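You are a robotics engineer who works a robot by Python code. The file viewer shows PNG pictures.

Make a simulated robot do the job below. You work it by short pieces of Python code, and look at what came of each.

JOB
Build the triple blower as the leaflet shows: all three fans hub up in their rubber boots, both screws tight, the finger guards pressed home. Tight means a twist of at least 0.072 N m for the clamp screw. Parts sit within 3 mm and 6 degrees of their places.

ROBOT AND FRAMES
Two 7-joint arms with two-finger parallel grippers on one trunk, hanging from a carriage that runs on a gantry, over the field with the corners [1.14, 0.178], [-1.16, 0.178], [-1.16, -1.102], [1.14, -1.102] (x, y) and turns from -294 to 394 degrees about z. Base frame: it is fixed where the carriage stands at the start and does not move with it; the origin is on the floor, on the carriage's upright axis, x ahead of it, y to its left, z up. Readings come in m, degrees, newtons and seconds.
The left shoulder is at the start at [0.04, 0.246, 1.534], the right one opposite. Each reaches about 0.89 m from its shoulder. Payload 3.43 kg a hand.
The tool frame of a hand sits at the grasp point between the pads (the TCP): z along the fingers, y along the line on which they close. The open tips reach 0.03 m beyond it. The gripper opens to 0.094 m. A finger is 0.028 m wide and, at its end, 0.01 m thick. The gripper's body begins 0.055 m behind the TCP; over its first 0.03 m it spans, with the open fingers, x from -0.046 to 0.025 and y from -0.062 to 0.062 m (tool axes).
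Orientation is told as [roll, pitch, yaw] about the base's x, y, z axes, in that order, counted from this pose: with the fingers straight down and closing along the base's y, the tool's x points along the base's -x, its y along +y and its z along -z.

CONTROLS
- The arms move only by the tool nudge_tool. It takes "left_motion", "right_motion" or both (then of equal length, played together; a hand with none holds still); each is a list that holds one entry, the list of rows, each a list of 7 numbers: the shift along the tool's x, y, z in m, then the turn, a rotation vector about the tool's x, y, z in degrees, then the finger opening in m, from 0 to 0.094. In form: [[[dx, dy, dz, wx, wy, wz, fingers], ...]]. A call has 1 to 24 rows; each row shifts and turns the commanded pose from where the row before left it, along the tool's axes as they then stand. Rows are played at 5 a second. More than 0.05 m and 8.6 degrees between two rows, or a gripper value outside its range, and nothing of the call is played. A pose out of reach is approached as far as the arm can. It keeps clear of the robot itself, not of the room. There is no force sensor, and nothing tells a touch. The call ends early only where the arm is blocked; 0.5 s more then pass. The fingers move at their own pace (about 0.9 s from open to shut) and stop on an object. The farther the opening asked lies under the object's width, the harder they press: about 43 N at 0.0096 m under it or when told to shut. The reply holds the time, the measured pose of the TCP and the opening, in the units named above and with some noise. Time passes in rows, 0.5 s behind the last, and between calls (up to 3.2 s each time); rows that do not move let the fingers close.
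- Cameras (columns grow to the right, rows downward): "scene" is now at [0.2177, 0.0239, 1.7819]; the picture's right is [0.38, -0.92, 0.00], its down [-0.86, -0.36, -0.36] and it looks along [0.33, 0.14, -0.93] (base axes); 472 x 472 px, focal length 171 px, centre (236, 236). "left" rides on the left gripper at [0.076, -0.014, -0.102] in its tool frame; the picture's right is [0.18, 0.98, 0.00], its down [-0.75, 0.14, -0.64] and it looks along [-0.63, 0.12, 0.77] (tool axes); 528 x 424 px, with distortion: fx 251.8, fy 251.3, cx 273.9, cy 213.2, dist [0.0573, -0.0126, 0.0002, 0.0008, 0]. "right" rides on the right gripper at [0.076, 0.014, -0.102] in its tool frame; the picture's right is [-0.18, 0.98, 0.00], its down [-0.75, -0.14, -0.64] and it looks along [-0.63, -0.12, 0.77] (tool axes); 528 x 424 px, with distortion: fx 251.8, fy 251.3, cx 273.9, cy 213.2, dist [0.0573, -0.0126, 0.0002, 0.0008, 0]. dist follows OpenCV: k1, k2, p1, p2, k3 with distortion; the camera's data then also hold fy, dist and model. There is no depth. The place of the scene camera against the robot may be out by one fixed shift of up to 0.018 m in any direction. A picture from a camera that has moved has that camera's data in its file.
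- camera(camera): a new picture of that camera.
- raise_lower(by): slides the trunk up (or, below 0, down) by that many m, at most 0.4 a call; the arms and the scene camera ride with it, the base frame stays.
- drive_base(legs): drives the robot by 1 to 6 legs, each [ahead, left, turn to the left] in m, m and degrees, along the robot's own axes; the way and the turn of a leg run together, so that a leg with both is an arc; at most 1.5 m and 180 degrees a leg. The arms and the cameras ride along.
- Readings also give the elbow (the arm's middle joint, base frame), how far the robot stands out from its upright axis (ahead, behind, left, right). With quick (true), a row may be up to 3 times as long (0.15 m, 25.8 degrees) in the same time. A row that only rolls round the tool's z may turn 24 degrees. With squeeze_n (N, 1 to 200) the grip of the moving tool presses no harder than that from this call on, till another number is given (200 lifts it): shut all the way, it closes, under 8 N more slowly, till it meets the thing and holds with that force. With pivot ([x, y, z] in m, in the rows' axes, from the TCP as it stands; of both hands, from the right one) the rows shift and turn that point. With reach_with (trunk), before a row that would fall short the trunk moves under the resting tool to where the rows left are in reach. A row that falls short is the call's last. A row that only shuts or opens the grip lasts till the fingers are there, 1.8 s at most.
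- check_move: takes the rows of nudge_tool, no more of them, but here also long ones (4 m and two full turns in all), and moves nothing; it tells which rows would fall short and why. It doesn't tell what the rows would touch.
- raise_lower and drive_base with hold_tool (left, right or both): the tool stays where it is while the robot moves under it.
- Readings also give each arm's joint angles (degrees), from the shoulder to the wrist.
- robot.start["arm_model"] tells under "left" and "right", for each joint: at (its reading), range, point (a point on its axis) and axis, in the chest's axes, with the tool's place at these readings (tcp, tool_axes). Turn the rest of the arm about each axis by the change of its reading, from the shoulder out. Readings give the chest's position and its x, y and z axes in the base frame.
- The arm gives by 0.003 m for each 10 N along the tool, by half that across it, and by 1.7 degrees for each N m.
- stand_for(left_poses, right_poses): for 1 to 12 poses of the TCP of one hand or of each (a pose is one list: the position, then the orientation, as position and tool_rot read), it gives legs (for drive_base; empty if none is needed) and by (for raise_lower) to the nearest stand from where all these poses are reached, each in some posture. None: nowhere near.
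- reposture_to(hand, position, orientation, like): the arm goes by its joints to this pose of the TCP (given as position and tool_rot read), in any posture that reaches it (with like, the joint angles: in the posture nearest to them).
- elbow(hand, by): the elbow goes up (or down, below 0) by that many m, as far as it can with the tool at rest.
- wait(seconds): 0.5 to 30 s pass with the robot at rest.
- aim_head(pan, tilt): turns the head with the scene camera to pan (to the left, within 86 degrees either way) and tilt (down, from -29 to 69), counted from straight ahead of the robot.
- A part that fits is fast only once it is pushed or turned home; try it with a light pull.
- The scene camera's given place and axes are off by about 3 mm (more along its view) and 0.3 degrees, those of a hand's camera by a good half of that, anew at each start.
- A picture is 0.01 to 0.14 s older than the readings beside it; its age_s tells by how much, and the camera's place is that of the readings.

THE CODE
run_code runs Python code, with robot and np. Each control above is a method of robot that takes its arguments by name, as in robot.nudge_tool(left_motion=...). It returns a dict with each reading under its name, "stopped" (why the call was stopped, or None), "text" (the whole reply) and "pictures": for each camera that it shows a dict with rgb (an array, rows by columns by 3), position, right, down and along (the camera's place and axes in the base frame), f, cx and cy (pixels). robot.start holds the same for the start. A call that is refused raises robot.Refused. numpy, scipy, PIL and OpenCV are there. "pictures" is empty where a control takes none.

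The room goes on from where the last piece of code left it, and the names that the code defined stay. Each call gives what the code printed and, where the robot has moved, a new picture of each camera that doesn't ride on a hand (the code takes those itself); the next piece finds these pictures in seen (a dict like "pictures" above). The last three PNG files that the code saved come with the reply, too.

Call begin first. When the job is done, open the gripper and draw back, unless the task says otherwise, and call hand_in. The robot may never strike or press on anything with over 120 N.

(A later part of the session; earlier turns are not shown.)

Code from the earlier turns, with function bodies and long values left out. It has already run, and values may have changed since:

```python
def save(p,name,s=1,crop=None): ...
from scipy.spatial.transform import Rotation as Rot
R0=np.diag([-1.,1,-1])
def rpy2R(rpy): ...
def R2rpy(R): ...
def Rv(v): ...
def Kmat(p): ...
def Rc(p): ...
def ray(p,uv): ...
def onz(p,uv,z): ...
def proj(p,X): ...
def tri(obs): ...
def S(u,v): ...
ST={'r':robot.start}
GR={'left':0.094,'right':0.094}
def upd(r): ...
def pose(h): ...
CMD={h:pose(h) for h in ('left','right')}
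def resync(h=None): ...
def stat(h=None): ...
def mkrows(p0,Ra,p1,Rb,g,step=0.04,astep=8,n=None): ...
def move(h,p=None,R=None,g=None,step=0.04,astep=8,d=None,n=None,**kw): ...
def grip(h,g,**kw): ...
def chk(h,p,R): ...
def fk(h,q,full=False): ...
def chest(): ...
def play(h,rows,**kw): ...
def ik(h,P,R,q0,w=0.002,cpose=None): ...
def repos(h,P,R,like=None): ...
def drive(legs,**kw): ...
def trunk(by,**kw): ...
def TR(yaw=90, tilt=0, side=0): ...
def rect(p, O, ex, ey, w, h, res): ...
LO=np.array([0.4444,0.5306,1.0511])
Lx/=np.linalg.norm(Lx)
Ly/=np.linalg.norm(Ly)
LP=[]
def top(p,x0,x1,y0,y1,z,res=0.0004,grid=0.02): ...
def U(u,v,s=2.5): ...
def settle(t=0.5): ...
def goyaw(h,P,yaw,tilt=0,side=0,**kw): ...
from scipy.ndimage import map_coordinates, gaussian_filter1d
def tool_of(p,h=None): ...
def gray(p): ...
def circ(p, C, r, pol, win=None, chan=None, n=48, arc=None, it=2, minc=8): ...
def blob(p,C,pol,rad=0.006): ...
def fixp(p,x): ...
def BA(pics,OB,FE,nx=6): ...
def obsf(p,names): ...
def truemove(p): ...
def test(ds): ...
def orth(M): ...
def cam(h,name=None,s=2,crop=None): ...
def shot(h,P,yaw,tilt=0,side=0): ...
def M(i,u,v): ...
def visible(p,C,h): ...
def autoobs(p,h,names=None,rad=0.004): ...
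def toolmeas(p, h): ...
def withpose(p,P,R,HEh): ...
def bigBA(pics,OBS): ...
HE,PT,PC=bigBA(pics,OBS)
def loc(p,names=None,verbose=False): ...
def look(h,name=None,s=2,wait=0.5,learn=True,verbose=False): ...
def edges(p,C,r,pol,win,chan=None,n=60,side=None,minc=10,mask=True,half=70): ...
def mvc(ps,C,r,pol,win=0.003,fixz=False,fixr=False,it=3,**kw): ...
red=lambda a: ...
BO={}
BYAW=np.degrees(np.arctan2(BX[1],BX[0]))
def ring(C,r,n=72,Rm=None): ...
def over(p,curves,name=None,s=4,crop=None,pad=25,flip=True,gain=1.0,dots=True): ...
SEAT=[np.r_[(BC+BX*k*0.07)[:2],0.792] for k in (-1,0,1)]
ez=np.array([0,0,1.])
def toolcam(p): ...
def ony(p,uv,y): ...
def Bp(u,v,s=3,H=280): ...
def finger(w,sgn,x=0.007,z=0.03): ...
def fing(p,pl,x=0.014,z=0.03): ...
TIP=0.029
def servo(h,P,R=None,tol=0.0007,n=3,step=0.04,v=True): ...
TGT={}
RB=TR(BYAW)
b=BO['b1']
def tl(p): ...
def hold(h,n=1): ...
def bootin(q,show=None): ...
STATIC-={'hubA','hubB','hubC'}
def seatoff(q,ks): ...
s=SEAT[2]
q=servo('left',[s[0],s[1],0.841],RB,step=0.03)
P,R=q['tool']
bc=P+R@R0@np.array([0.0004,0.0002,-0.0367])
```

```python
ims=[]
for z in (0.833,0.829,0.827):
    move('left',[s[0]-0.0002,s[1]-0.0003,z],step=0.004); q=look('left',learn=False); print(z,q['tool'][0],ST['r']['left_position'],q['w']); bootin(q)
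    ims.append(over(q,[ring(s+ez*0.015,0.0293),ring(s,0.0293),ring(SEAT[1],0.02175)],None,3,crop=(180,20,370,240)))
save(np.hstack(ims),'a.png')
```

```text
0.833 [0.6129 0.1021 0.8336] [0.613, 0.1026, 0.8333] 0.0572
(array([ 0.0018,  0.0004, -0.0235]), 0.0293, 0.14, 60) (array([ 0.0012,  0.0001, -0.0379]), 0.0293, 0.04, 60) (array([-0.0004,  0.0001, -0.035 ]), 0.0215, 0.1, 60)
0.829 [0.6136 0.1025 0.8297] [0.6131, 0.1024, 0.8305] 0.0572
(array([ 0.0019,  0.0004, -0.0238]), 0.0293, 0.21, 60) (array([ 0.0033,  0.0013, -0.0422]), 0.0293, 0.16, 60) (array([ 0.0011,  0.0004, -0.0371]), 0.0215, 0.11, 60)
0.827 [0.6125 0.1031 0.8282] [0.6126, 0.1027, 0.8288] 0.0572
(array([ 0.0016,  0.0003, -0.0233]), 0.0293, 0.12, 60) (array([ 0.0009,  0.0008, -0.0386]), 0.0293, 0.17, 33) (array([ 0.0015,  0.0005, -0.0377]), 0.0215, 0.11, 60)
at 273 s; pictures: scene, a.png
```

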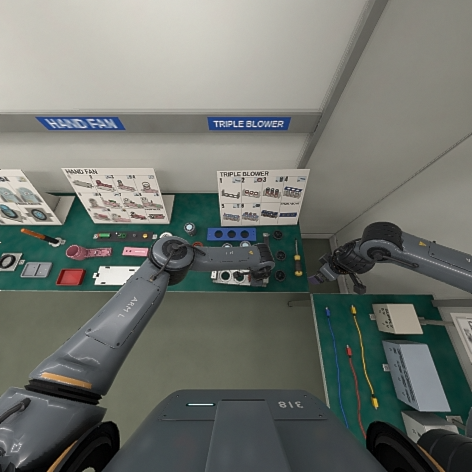

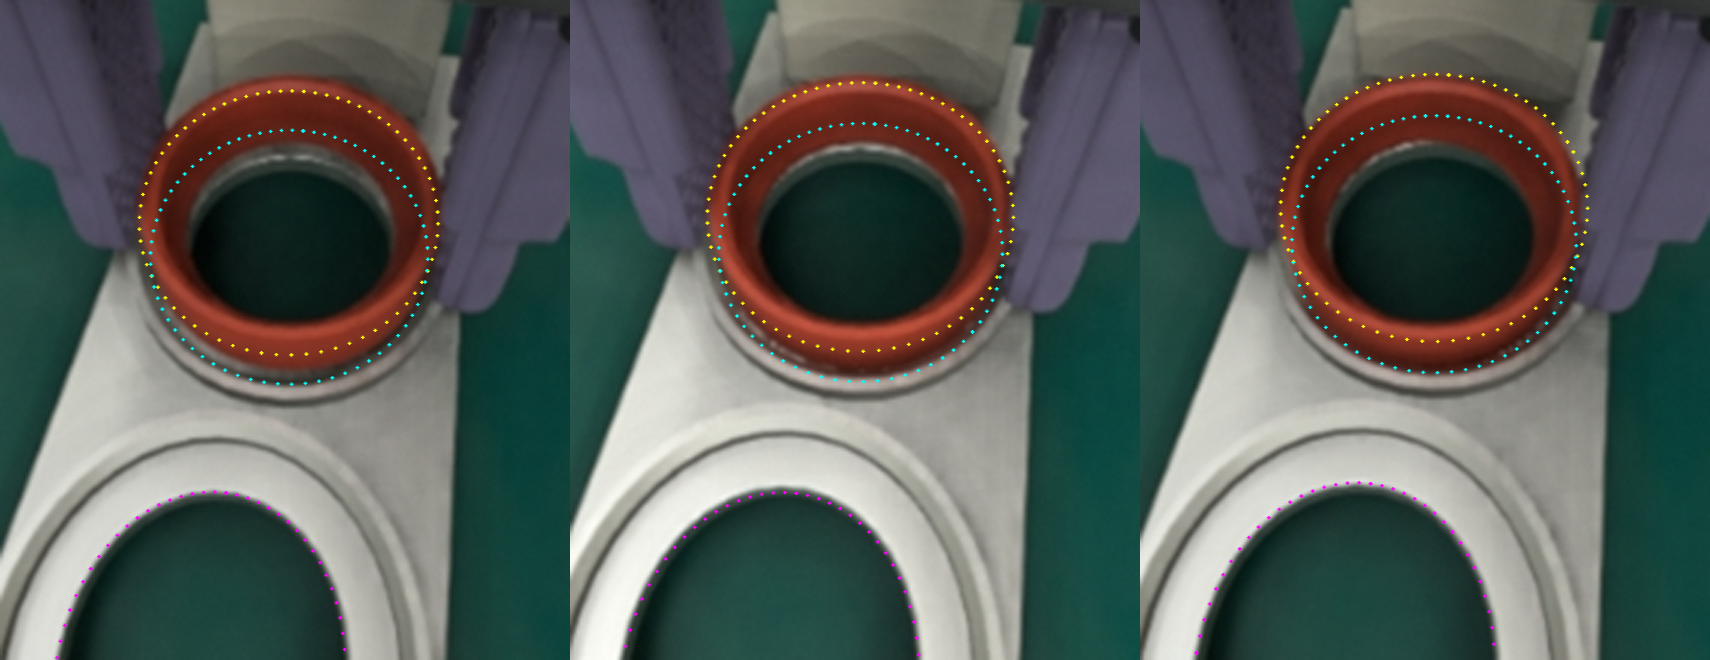

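```python
def pressboot(s):
    grip('left',0.074); move('left',[s[0],s[1],0.846],step=0.01); grip('left',0.044); hold('left',1)
    for z in (0.838,0.833,0.829):
        move('left',[s[0],s[1],z],step=0.004); q=look('left',learn=False); print('press',z,q['tool'][0],q['w'])
    move('left',[s[0],s[1],0.86],step=0.02); grip('left',0.076); q=look('left')
    return q
q=pressboot(s)
print(mvc([q],s+ez*0.015,0.0293,-1,fixz=True,chan=red,side='far',half=90,minc=40,mask=False)[0]-s); seatoff(q,[1])
over(q,[ring(s+ez*0.015,0.0293),ring(s+ez*0.006,0.0335),ring(SEAT[1],0.02175)],'a.png',5)
```

```text
press 0.838 [0.6125 0.1026 0.8389] 0.044
press 0.833 [0.6129 0.1038 0.8359] 0.0441
press 0.829 [0.6129 0.1039 0.8358] 0.0441
[-0.0002 -0.0007  0.015 ]
  seat 1 [-0.26 -1.6   0.  ] (0.05, 24)
at 283 s; pictures: scene, a.png
```

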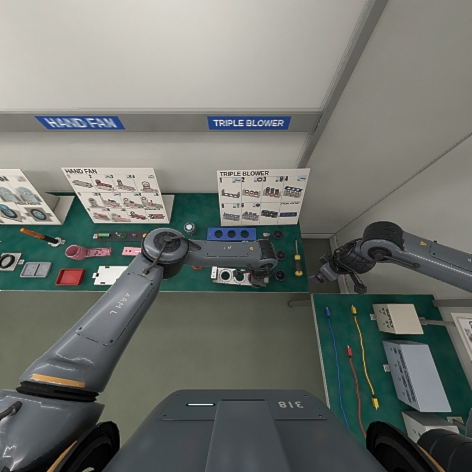

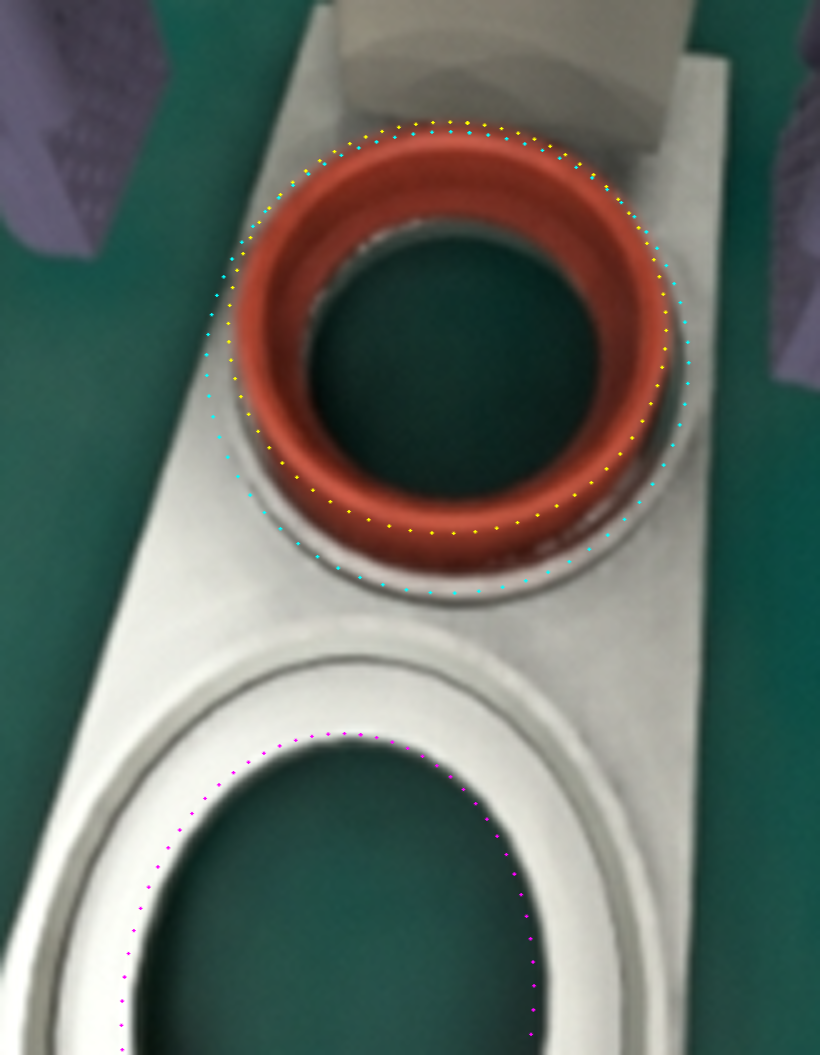

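```python
def pickboot(b):
    move('left',[CMD['left'][0][0],CMD['left'][0][1],0.925]); move('left',[b[0],b[1],0.925],g=0.076)
    q=servo('left',[b[0],b[1],0.85],RB)
    print(mvc([q],np.r_[b[:2],0.795],0.0293,-1,fixz=True,chan=red,side='far',half=90,minc=40,mask=False),b)
    q=servo('left',[b[0],b[1],0.7875+TIP],RB,step=0.02,n=2)
    grip('left',0.0,squeeze_n=15); hold('left',2)
    move('left',d=[0,0,0.02],step=0.01); move('left',[b[0],b[1],0.925]); q=look('left'); print(q['w']); bootin(q)
    return q
q=pickboot(BO['b2'])
s=SEAT[1]
q=servo('left',[s[0],s[1],0.925],RB)
q=servo('left',[s[0],s[1],0.841],RB,step=0.03)
seatoff(q,[0])
P,R=q['tool']; bc=P+R@R0@np.array([0.0004,0.0002,-0.0367]); print(bc-s)
over(q,[ring(s+ez*0.006,0.0335),ring(bc,0.0293),ring(s,0.02175),ring(SEAT[0],0.02175)],'a.png',4,pad=20)
```

```text
servo [-0.56 -1.3  -1.04] [ 0.14  0.17 -0.04] ['p3', 'p4']
 servo [-0.29  0.44  0.04] [ 0.16  0.08 -0.01] ['p3', 'p4']
(array([0.3319, 0.1721, 0.795 ]), np.float64(0.02918), 0.05, 60) [0.3319 0.172  0.7954]
 servo [ 0.12 -0.18  0.88] [0.08 0.01 0.04] []
0.0567
(array([ 0.0031,  0.0006, -0.0262]), 0.0293, 0.07, 60) (array([ 0.001 ,  0.0002, -0.0392]), 0.0293, 0.03, 60) (array([-0.0003, -0.    , -0.0373]), 0.0215, 0.05, 60)
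 servo [ 1.63  1.91 -0.63] [-0.18 -0.36  0.01] ['p1', 'p2']
 servo [-0.11 -0.02 -0.31] [-0.11  0.05 -0.02] ['p1', 'p2']
 servo [-1.34 -0.27  0.61] [-0.11  0.09  0.04] []
 servo [-1.34 -0.27  0.61] [-0.11  0.09  0.04] []
 servo [0.22 0.42 0.81] [-0.14  0.08  0.  ] []
  seat 0 [ 0.83 -0.55  0.  ] (0.06, 24)
[0.0006 0.0005 0.0131]
at 301 s; pictures: scene, a.png
```

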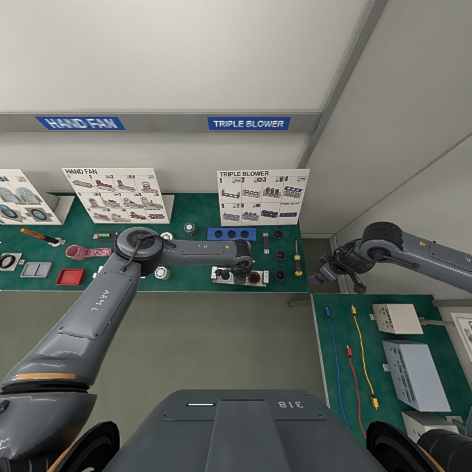

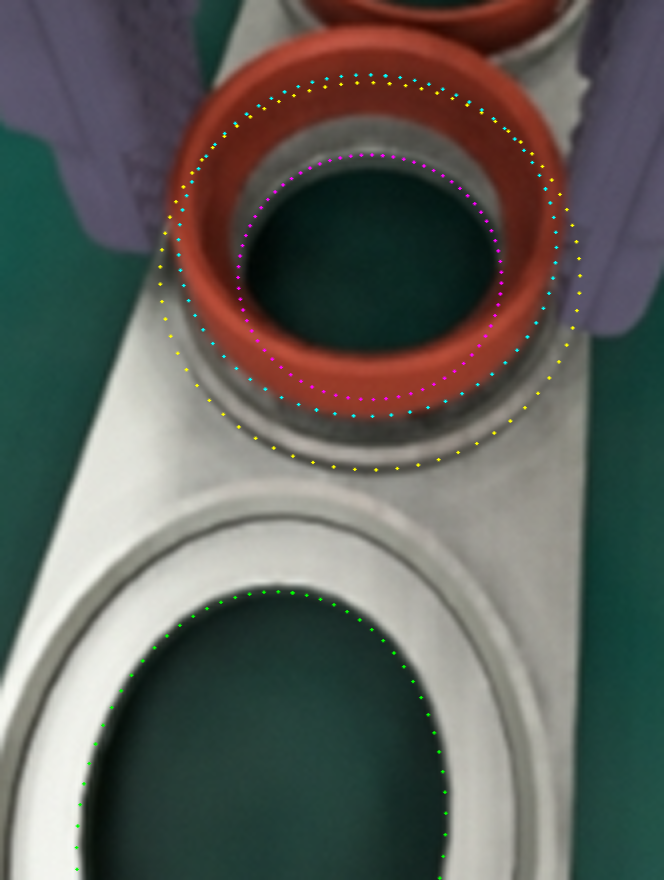

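```python
move('left',d=[0.0002,-0.0009,0]); c=CMD['left'][0].copy()
for z in (0.833,0.828):
    move('left',[c[0],c[1],z],step=0.004); q=look('left',learn=False); print(z,q['tool'][0],q['w'])
q=pressboot(s)
im1=over(q,[ring(s+ez*0.015,0.0293),ring(s+ez*0.006,0.0335),ring(SEAT[0],0.02175)],None,4,crop=(170,0,370,220))
q=pickboot(BO['b3'])
s=SEAT[0]
q=servo('left',[s[0],s[1],0.925],RB)
q=servo('left',[s[0],s[1],0.841],RB,step=0.03,n=1)
P,R=q['tool']; bc=P+R@R0@np.array([0.0004,0.0002,-0.037]); print(bc-s)
im2=over(q,[ring(s+ez*0.006,0.0335),ring(bc,0.0293),ring(s,0.02175)],None,4,crop=(170,0,370,220))
save(np.hstack([im1,im2]),'a.png')
```

```text
0.833 [0.5429 0.1077 0.8339] 0.0567
0.828 [0.5428 0.1073 0.8297] 0.0565
press 0.838 [0.542  0.1084 0.8372] 0.0441
press 0.833 [0.5419 0.1086 0.837 ] 0.0441
press 0.829 [0.5419 0.1087 0.837 ] 0.0441
 servo [ 1.79 -0.38  1.16] [ 0.07 -0.11  0.02] []
 servo [0.68 0.69 0.54] [ 0.02 -0.16  0.04] []
(array([0.3209, 0.2589, 0.795 ]), np.float64(0.02917), 0.04, 60) [0.3209 0.2587 0.7953]
 servo [ 0.69 -0.53 -0.49] [ 0.09 -0.11  0.05] []
0.0567
(array([ 0.0026,  0.0006, -0.0238]), 0.0293, 0.08, 60) (array([ 0.0004,  0.0003, -0.037 ]), 0.0293, 0.03, 60) (array([-0.0004,  0.0001, -0.0356]), 0.0215, 0.06, 60)
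 servo [-0.39 -2.03  0.83] [ 0.04 -0.17  0.07] ['postL']
 servo [-0.52 -1.18  0.69] [ 0.12 -0.2   0.02] ['postL']
 servo [-0.29  2.31 -0.54] [0.06 0.37 0.  ] ['postL']
[-0.0001  0.0025  0.0115]
at 331 s; pictures: scene, a.png
```

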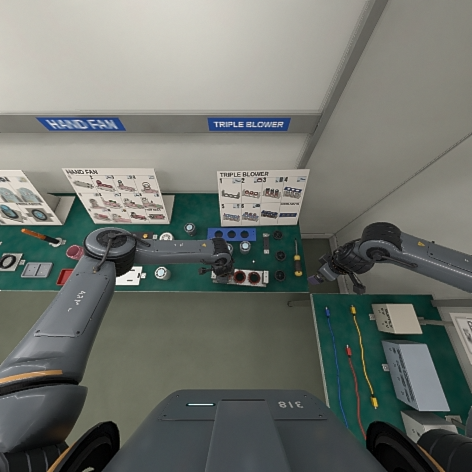

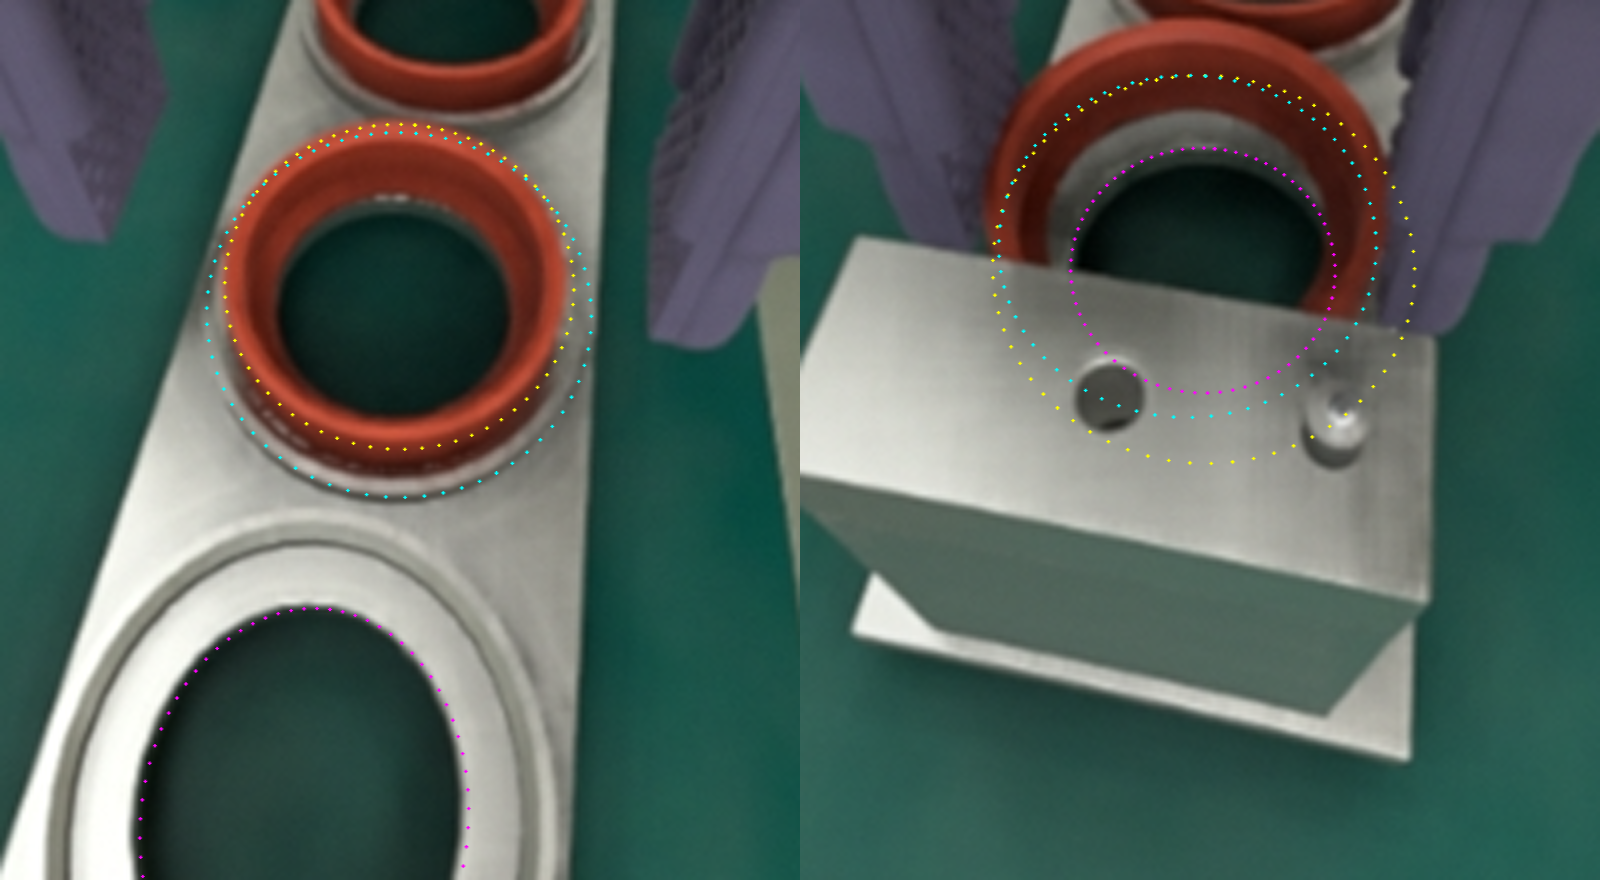

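```python
def vservo(h,errfn,tol=0.0005,n=6,gain=0.9,v=True):
    # errfn(q) -> shift still needed (base frame); no learning of the command, only relative steps
    for i in range(n):
        q=look(h,learn=False); e=errfn(q)
        if v: print(' need',(e*1000).round(2),q['feat'])
        if np.abs(e[:2]).max()<tol or i==n-1: return q,e
        move(h,d=e*gain)
def ef(q):
    P,R=q['tool']; e=s-(P+R@R0@np.array([0.0004,0.0002,-0.037])); e[2]=0; return e
q,e=vservo('left',ef,0.0006)
c=CMD['left'][0].copy()
for z in (0.834,0.828):
    move('left',[c[0],c[1],z],step=0.004); q=look('left',learn=False); print(z,q['tool'][0],q['w'],ef(q))
over(q,[ring(s+ez*0.015,0.0293),ring(s,0.02175)],'a.png',4,crop=(170,0,370,220))
```

```text
need [ 0.14 -2.58  0.  ] ['postL']
 need [-0.88  0.46  0.  ] ['postL']
 need [0.41 0.5  0.  ] ['postL']
0.834 [0.4731 0.1127 0.8328] 0.0567 [-0.0001  0.0003  0.    ]
0.828 [0.4732 0.113  0.8293] 0.0565 [-0.0003 -0.      0.    ]
at 336 s; pictures: scene, a.png
```

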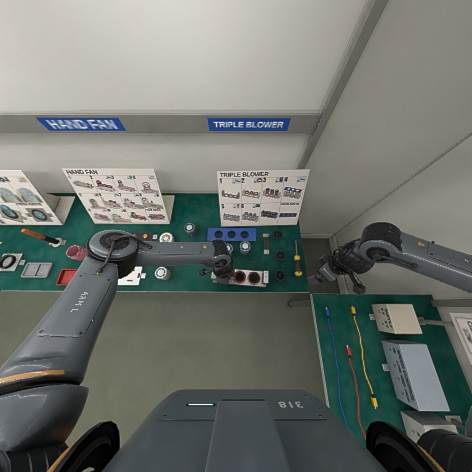

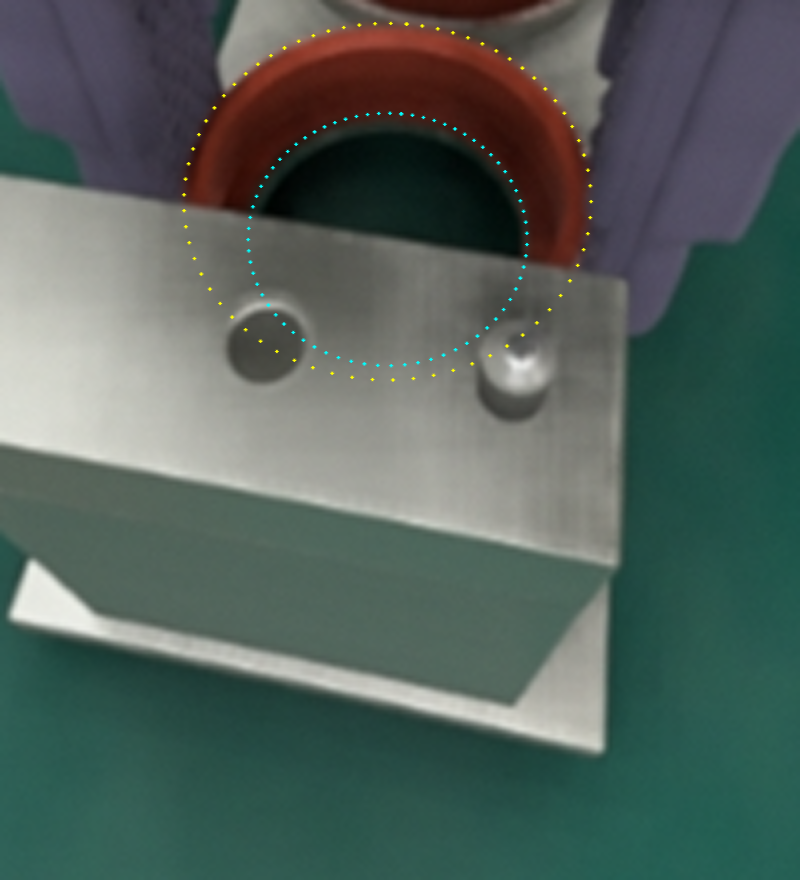

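```python
q=pressboot(s); move('left',[s[0],s[1],0.93],g=0.094)
SV=[]
for a in [([0.52,0.15,0.95],60,-15),([0.56,0.13,0.95],0,-10),([0.54,0.13,0.95],-80,-10),([0.50,0.08,0.95],-90,-5)]:
    goyaw('left',*a); SV.append(look('left',verbose=True))
BT=[]
for k in range(3):
    o=mvc(SV,SEAT[k]+ez*0.015,0.0293,-1,chan=red,side='far',half=90,minc=40); print(o,(o[0]-SEAT[k])*1000); BT.append(o[0])
save(top(SV[0],0.39,0.70,0.05,0.17,0.80,0.0002,0.01),'a.png')
goyaw('left',[0.36,0.12,0.97],-4)
goyaw('right',[0.70,0.25,1.02],100,40)
ims=[]
for P,u0,v0 in [([0.70,0.445,1.03],0.21,0.07),([0.805,0.40,0.945],0.315,0.20),([0.50,0.39,0.925],0.0,0.2)][:2]:
    move('right',P,TR(90,62)); p=look('right'); LP.append(p); ims.append(rect(p,LO+Lx*u0+Ly*v0,Lx,Ly,0.105,0.075,0.00012))
save(np.hstack(ims),'b.png')
move('right',[0.75,0.25,1.0],TR(100,40))
```

```text
press 0.838 [0.4723 0.1125 0.8382] 0.0436
press 0.833 [0.4722 0.1129 0.8373] 0.0436
press 0.829 [0.4722 0.1129 0.8372] 0.0436
loc ['post', 'postL'] [ 0.25  0.74 -0.67  0.01 -0.    0.  ]
loc ['p1', 'p2'] [ 0.51 -0.22 -0.01 -0.01 -0.01 -0.02]
loc ['h2', 'postL'] [-0.18  0.29  0.09 -0.   -0.01 -0.05]
loc ['post', 'postL'] [ 0.61  0.33 -0.53  0.   -0.01 -0.03]
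(array([0.4732, 0.113 , 0.8059]), np.float64(0.02903), 0.12, 167) [ 0.1443 -0.2669 13.9309]
(array([0.5433, 0.108 , 0.8081]), np.float64(0.02889), 0.14, 240) [ 0.4197  0.0291 16.0774]
(array([0.6124, 0.1037, 0.8074]), np.float64(0.02911), 0.16, 185) [-0.2171  0.9724 15.4059]
at 366 s; pictures: scene, a.png, b.png
```

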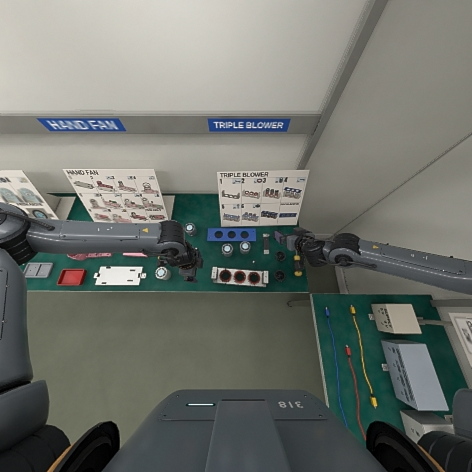

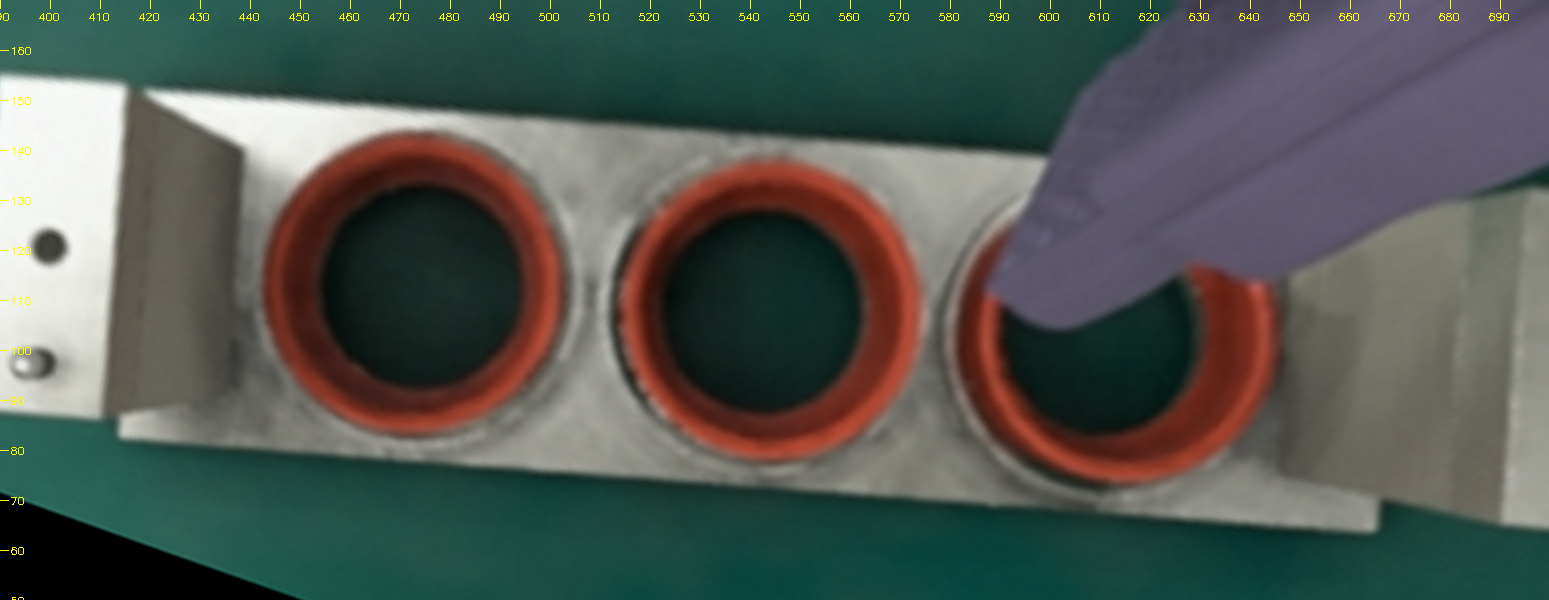

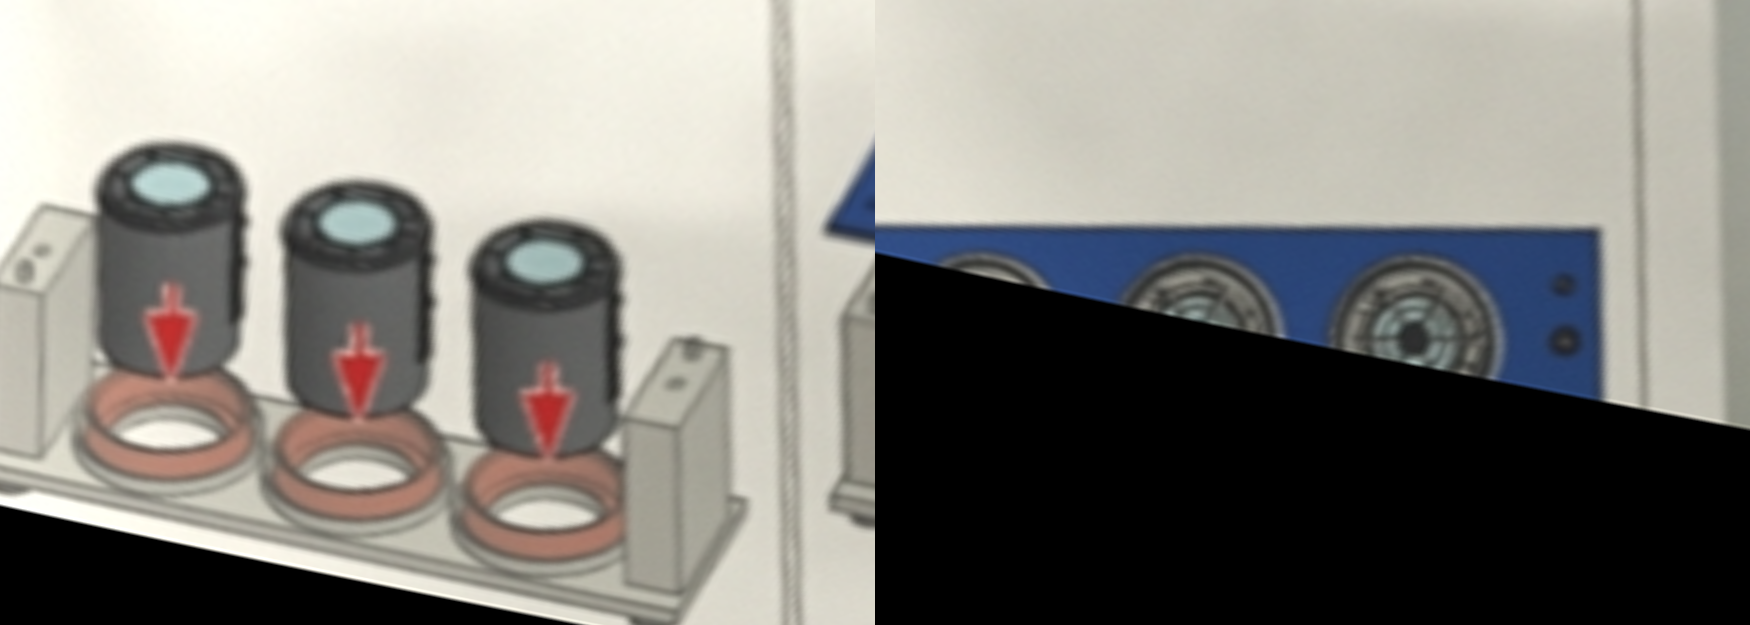

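```python
move('right',[0.85,0.10,1.0],TR(130,0))
FAN={'A':np.array([0.481,0.2369,0.848]),'B':np.array([0.5699,0.2508,0.848]),'C':np.array([0.2827,0.3502,0.848])}
def wire(p,C):
    th=np.radians(np.arange(0,360,1.0)); rr=np.linspace(0.016,0.021,6)
    X=C+np.c_[np.cos(th),np.sin(th),0*th][:,None,:]*rr[None,:,None]; uv=proj(p,X.reshape(-1,3)).reshape(360,6,2)
    a=p['rgb'].astype(float); G=a[...,0]-a[...,2]
    I=gaussian_filter1d(map_coordinates(G,[uv[...,1],uv[...,0]],order=1).mean(1),2,mode='wrap'); return int(I.argmax()),round(I.max(),1)
goyaw('left',[0.30,0.40,0.96],-4,-10); qC=look('left')
print(mvc([qC],FAN['C'],0.0253,-1,fixz=True,side='far',half=90,minc=30))
ims=[]
for n,C in FAN.items():
    cand=[q for q in PC+[qC] if all(visible(q,x,q['h']) for x in ring(C,0.026,9))]
    cand.sort(key=lambda q:-(q['position'][2]-C[2])/np.linalg.norm(q['position']-C)**2)
    print(n,[wire(q,C) for q in cand[:6]])
    ims.append(top(cand[0],C[0]-0.04,C[0]+0.04,C[1]-0.04,C[1]+0.04,C[2],0.00016,0)[:499,:499])
save(np.hstack(ims),'a.png')
```

```text
(array([0.2823, 0.3509, 0.848 ]), np.float64(0.02602), 0.07, 48)
A [(203, np.float64(62.1)), (203, np.float64(54.5)), (203, np.float64(56.4)), (204, np.float64(57.6)), (203, np.float64(59.6)), (203, np.float64(46.8))]
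B [(80, np.float64(55.9)), (80, np.float64(49.9)), (80, np.float64(56.3)), (80, np.float64(38.3)), (81, np.float64(53.7)), (79, np.float64(44.3))]
C []
Traceback (most recent call last):
  File "code43", line 16, in <module>
    ims.append(top(cand[0],C[0]-0.04,C[0]+0.04,C[1]-0.04,C[1]+0.04,C[2],0.00016,0)[:499,:499])
                   ~~~~^^^
IndexError: list index out of range
at 371 s; pictures: scene
```

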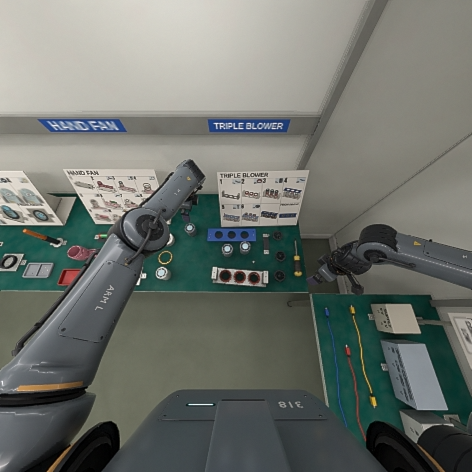

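```python
stat('left')
goyaw('left',[0.283,0.35,0.95],-40,0); qC=look('left'); stat('left')
C=FAN['C']; print(mvc([qC],C,0.0253,-1,fixz=True,side='far',half=90,minc=30),wire(qC,C))
ims.append(top(qC,C[0]-0.04,C[0]+0.04,C[1]-0.04,C[1]+0.04,C[2],0.00016,0)[:499,:499])
save(np.hstack(ims),'a.png')
```

```text
left [0.3017, 0.3995, 0.9597] [0.2, 9.6, -3.8] w 0.0937 q [78.2, -2.2, -139.7, 20.5, -61.4, 30.5, 32.9] err mm [ 1.4 -0.3 -0.3]
left [0.2826, 0.3486, 0.9487] [0.2, -0.1, -39.8] w 0.0937 q [84.8, 20.3, -125.1, 56.2, -55.3, 15.2, 2.1] err mm [ 0.1 -0.4 -1.1]
(array([0.2819, 0.3504, 0.848 ]), np.float64(0.02588), 0.07, 60) (277, np.float64(47.6))
at 373 s; pictures: scene, a.png
```

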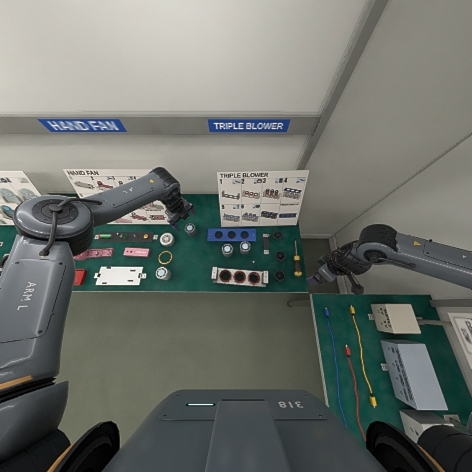

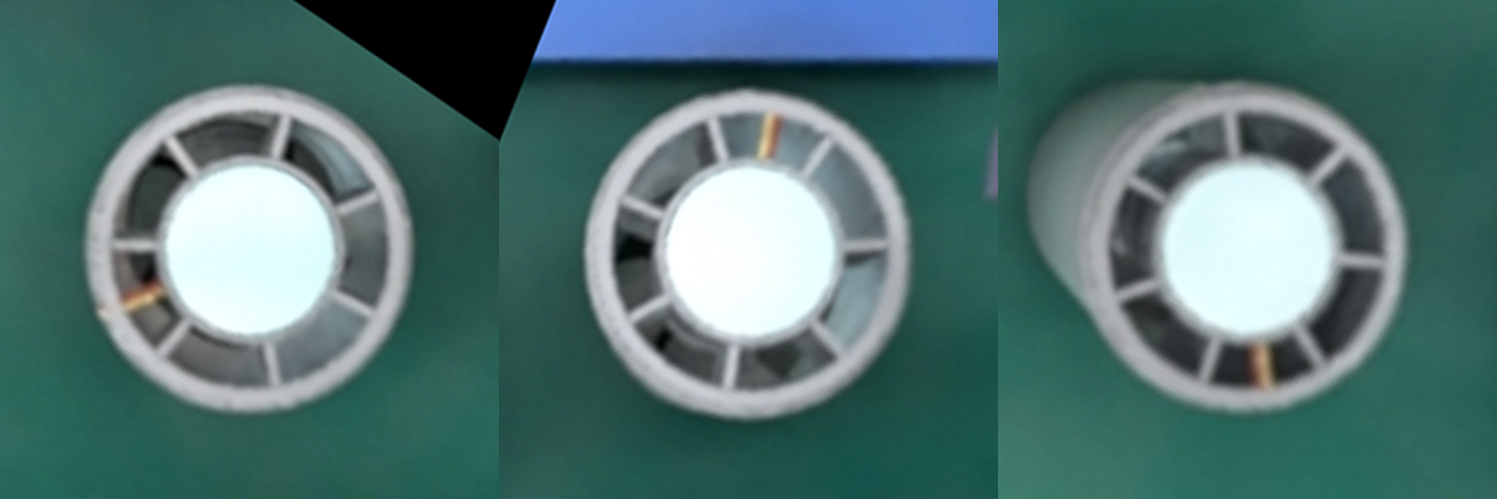

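```python
FAN['C']=np.array([0.2823,0.3504,0.848])
def fanobs(q,C):
    return circ(q,C,0.015,-1,win=0.004,it=3)
def pickfan(h,n,yaw):
    C=FAN[n]; R=TR(yaw); grip(h,0.072)
    q=servo(h,[C[0],C[1],0.90],R,n=2); print(fanobs(q,C))
    move(h,[C[0],C[1],0.885],R)
    def ef(q):
        o=fanobs(q,C); e=o[0]-q['tool'][0]; e[2]=0; return e
    vservo(h,ef,0.0007,n=3); c=CMD[h][0].copy()
    move(h,[c[0],c[1],0.846],step=0.02); q0=look(h,learn=False); print(q0['tool'][0])
    grip(h,0.0,squeeze_n=35); hold(h,2)
    move(h,d=[0,0,0.02],step=0.01); move(h,[c[0],c[1],0.955]); q=look(h); print(q['w'])
    return q
q=pickfan('left','C',-83)
def fanin(q,zt=0.002):
    t=tl(q)
    o=circ(t,[0,0,zt],0.015,-1,win=0.004,it=3)
    o2=mvc([t],[0,0,zt-0.068],0.025,0,fixz=True,fixr=True,side='near',half=60,minc=15,mask=False,win=0.003)
    print('top',o,'bottom',o2)
    return over(t,[ring([0,0,zt],0.026),ring([0,0,zt-0.068],0.025)],None,5,pad=20)
save(fanin(q),'a.png')
```

```text
servo [-1.86 -1.18 -0.49] [-0.17  0.14 -0.32] []
 servo [-0.56  0.68  1.32] [-0.17  0.11 -0.22] []
(array([0.2831, 0.3502, 0.848 ]), np.float64(0.015230183012986521), 0.09207650520650214, np.float64(0.8125))
 need [0.44 0.37 0.  ] []
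[0.282  0.3502 0.8457]
0.0522
top (array([0.0005, 0.0001, 0.002 ]), np.float64(0.015094409489076303), 0.11338291929249215, np.float64(0.6458333333333334)) bottom (array([ 0.0012,  0.0004, -0.066 ]), 0.025, 0.05, 38)
at 384 s; pictures: scene, a.png
```

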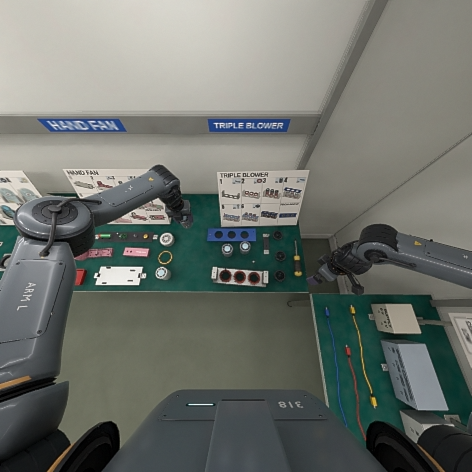

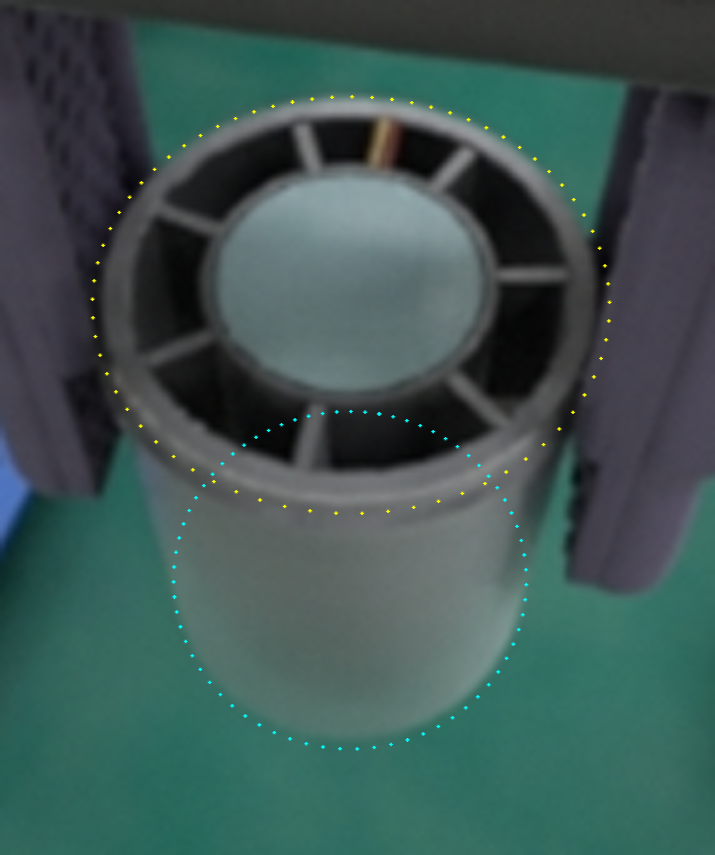

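```python
k=2; s=np.r_[BT[k][:2],0.807]
move('left',[0.45,0.15,0.96],RB); q=servo('left',[s[0],s[1],0.955],RB,n=2)
q=servo('left',[s[0],s[1],0.90],RB,n=1,step=0.03)
def bootobs(q,s,side='near',r=0.0293):
    # outer top edge of the boot, seen against the metal
    return mvc([q],s,r,-1,fixz=True,fixr=True,chan=red,side=side,half=100,minc=30,mask=False,win=0.003)
def show_fb(q,s,off):
    P,R=q['tool']; fb=P+R@R0@off; print('fan bottom - boot',((fb-s)*1000).round(2))
    return over(q,[ring(s,0.0293),ring(fb,0.025),ring(s-ez*0.009,0.0335)]+[ring(np.r_[BT[j][:2],0.807],0.0293) for j in range(3) if abs(BT[j][0]-s[0]+0.07)<0.01],None,5,crop=(190,10,360,200))
OFF=np.array([0.0008,0.0003,-0.066])
im1=show_fb(q,s,OFF)
move('left',[s[0]-0.0008,s[1]-0.0003,0.878],step=0.02); q=look('left',learn=False)
for j in (1,2): print(j,mvc([q],np.r_[BT[j][:2],0.807],0.0293,-1,fixz=True,fixr=True,chan=red,side='far',half=110,minc=30,mask=False,win=0.003),BT[j])
save(np.hstack([im1,show_fb(q,s,OFF)]),'a.png')
```

```text
servo [-1.44 -0.59  0.21] [ 0.1  -0.02 -0.24] ['p1', 'p2']
 servo [0.08 0.77 0.01] [ 0.05 -0.07 -0.31] ['h1', 'h2', 'p1', 'p2', 's1']
 servo [ 1.1  -1.76  2.33] [ 0.1  -0.1   0.24] ['h2']
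fan bottom - boot [ 2.04 -1.4  29.33]
1 (array([0.5425, 0.1077, 0.807 ]), 0.0293, 0.06, 43) [0.5433 0.108  0.8081]
2 (array([0.6141, 0.1038, 0.807 ]), 0.0293, 0.18, 12) [0.6124 0.1037 0.8074]
fan bottom - boot [ 0.21 -0.72  5.07]
at 392 s; pictures: scene, a.png
```

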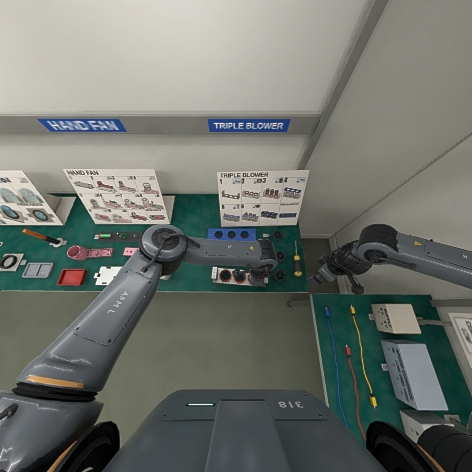

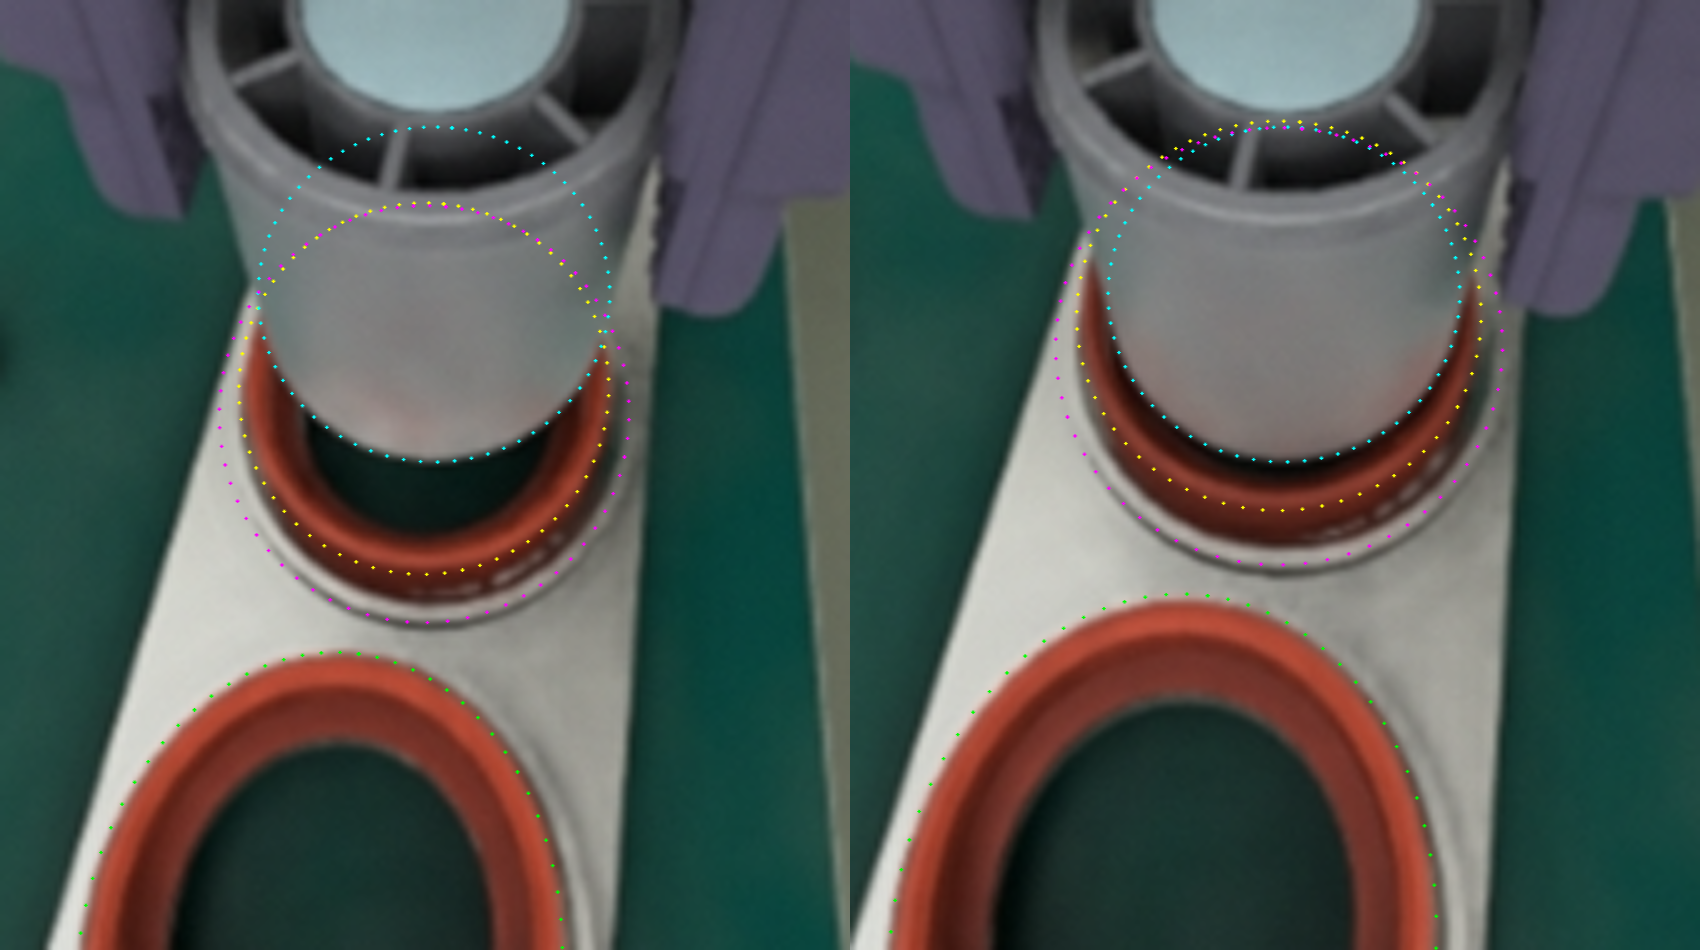

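```python
move('left',d=[-0.0005,0,0]); c=CMD['left'][0].copy(); ims=[]
for z in (0.870,0.864,0.860,0.856):
    move('left',[c[0],c[1],z],step=0.004); q=look('left',learn=False); print(z,q['tool'][0],q['w'],circ(tl(q),[0,0,0.002],0.015,-1,win=0.004,it=3)[:2])
    ims.append(over(q,[ring(s,0.0293),ring(np.r_[s[:2],0.862],0.025)],None,2.5,crop=(180,20,370,250)))
save(np.hstack(ims),'a.png')
```

```text
0.87 [0.6104 0.104  0.8697] 0.0521 (array([0.0011, 0.0002, 0.002 ]), np.float64(0.014326186051403495))
0.864 [0.6104 0.1044 0.8642] 0.0521 (array([0.0011, 0.0003, 0.002 ]), np.float64(0.014336511969539098))
0.86 [0.6106 0.104  0.8597] 0.0521 (array([0.0011, 0.0002, 0.002 ]), np.float64(0.014330025084169288))
0.856 [0.6113 0.1046 0.8592] 0.0521 (array([0.0012, 0.0002, 0.002 ]), np.float64(0.014325716945935743))
at 397 s; pictures: scene, a.png
```

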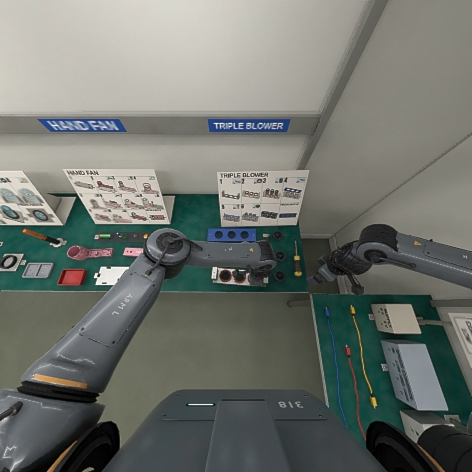

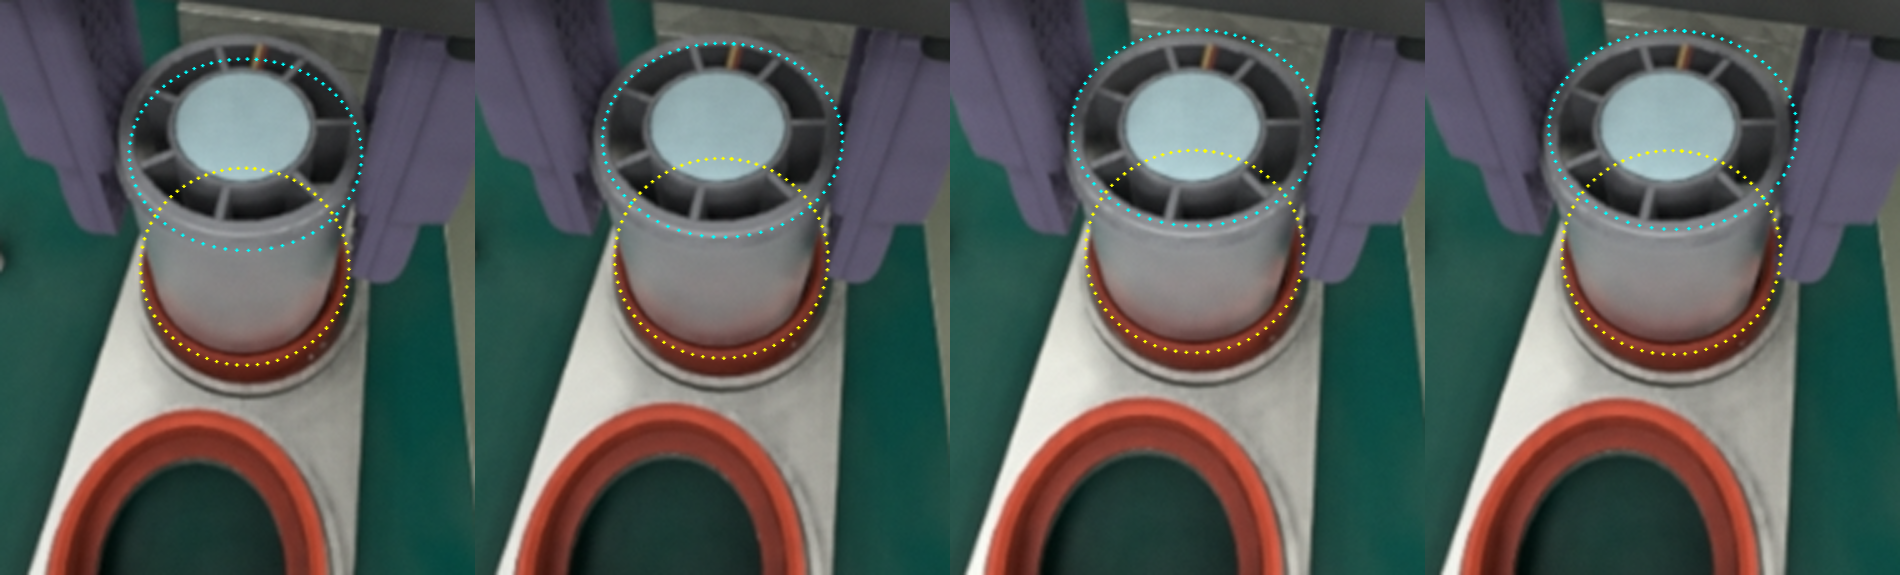

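```python
move('left',[c[0],c[1],0.8615],step=0.004)
def ef(q):
    P,R=q['tool']; e=SEAT[k]-(P+R@R0@OFF); e[2]=0; return e
q,e=vservo('left',ef,0.0006,n=4,gain=0.8); c=CMD['left'][0].copy()
move('left',[c[0],c[1],0.853],step=0.004); q=look('left',learn=False); print(q['tool'][0],ef(q))
move('left',[c[0],c[1],0.859],step=0.004); grip('left',0.072); move('left',[c[0],c[1],0.95],step=0.03); q=look('left',verbose=True)
print(circ(q,np.r_[SEAT[k][:2],0.862],0.015,-1,win=0.004,it=3),SEAT[k],wire(q,np.r_[SEAT[k][:2],0.862]))
save(np.rot90(q['rgb'][:280],2),'a.png',2.5)
```

```text
need [ 0.97 -1.71  0.  ] ['h2']
 need [-0.24 -0.9   0.  ] ['h1', 'h2']
 need [-0.02  0.8   0.  ] ['h2']
 need [1.59 0.25 0.  ] []
[0.6123 0.1029 0.859 ] [-0.0004 -0.0003  0.    ]
loc ['h1', 'h2', 'p1', 'p2', 'post'] [ 0.29  0.64 -0.57 -0.04  0.01  0.02]
(array([0.6123, 0.1023, 0.862 ]), np.float64(0.01423021918721566), 0.14691923356923145, np.float64(0.5208333333333334)) [0.6127 0.1028 0.792 ] (352, np.float64(46.7))
at 406 s; pictures: scene, a.png
```

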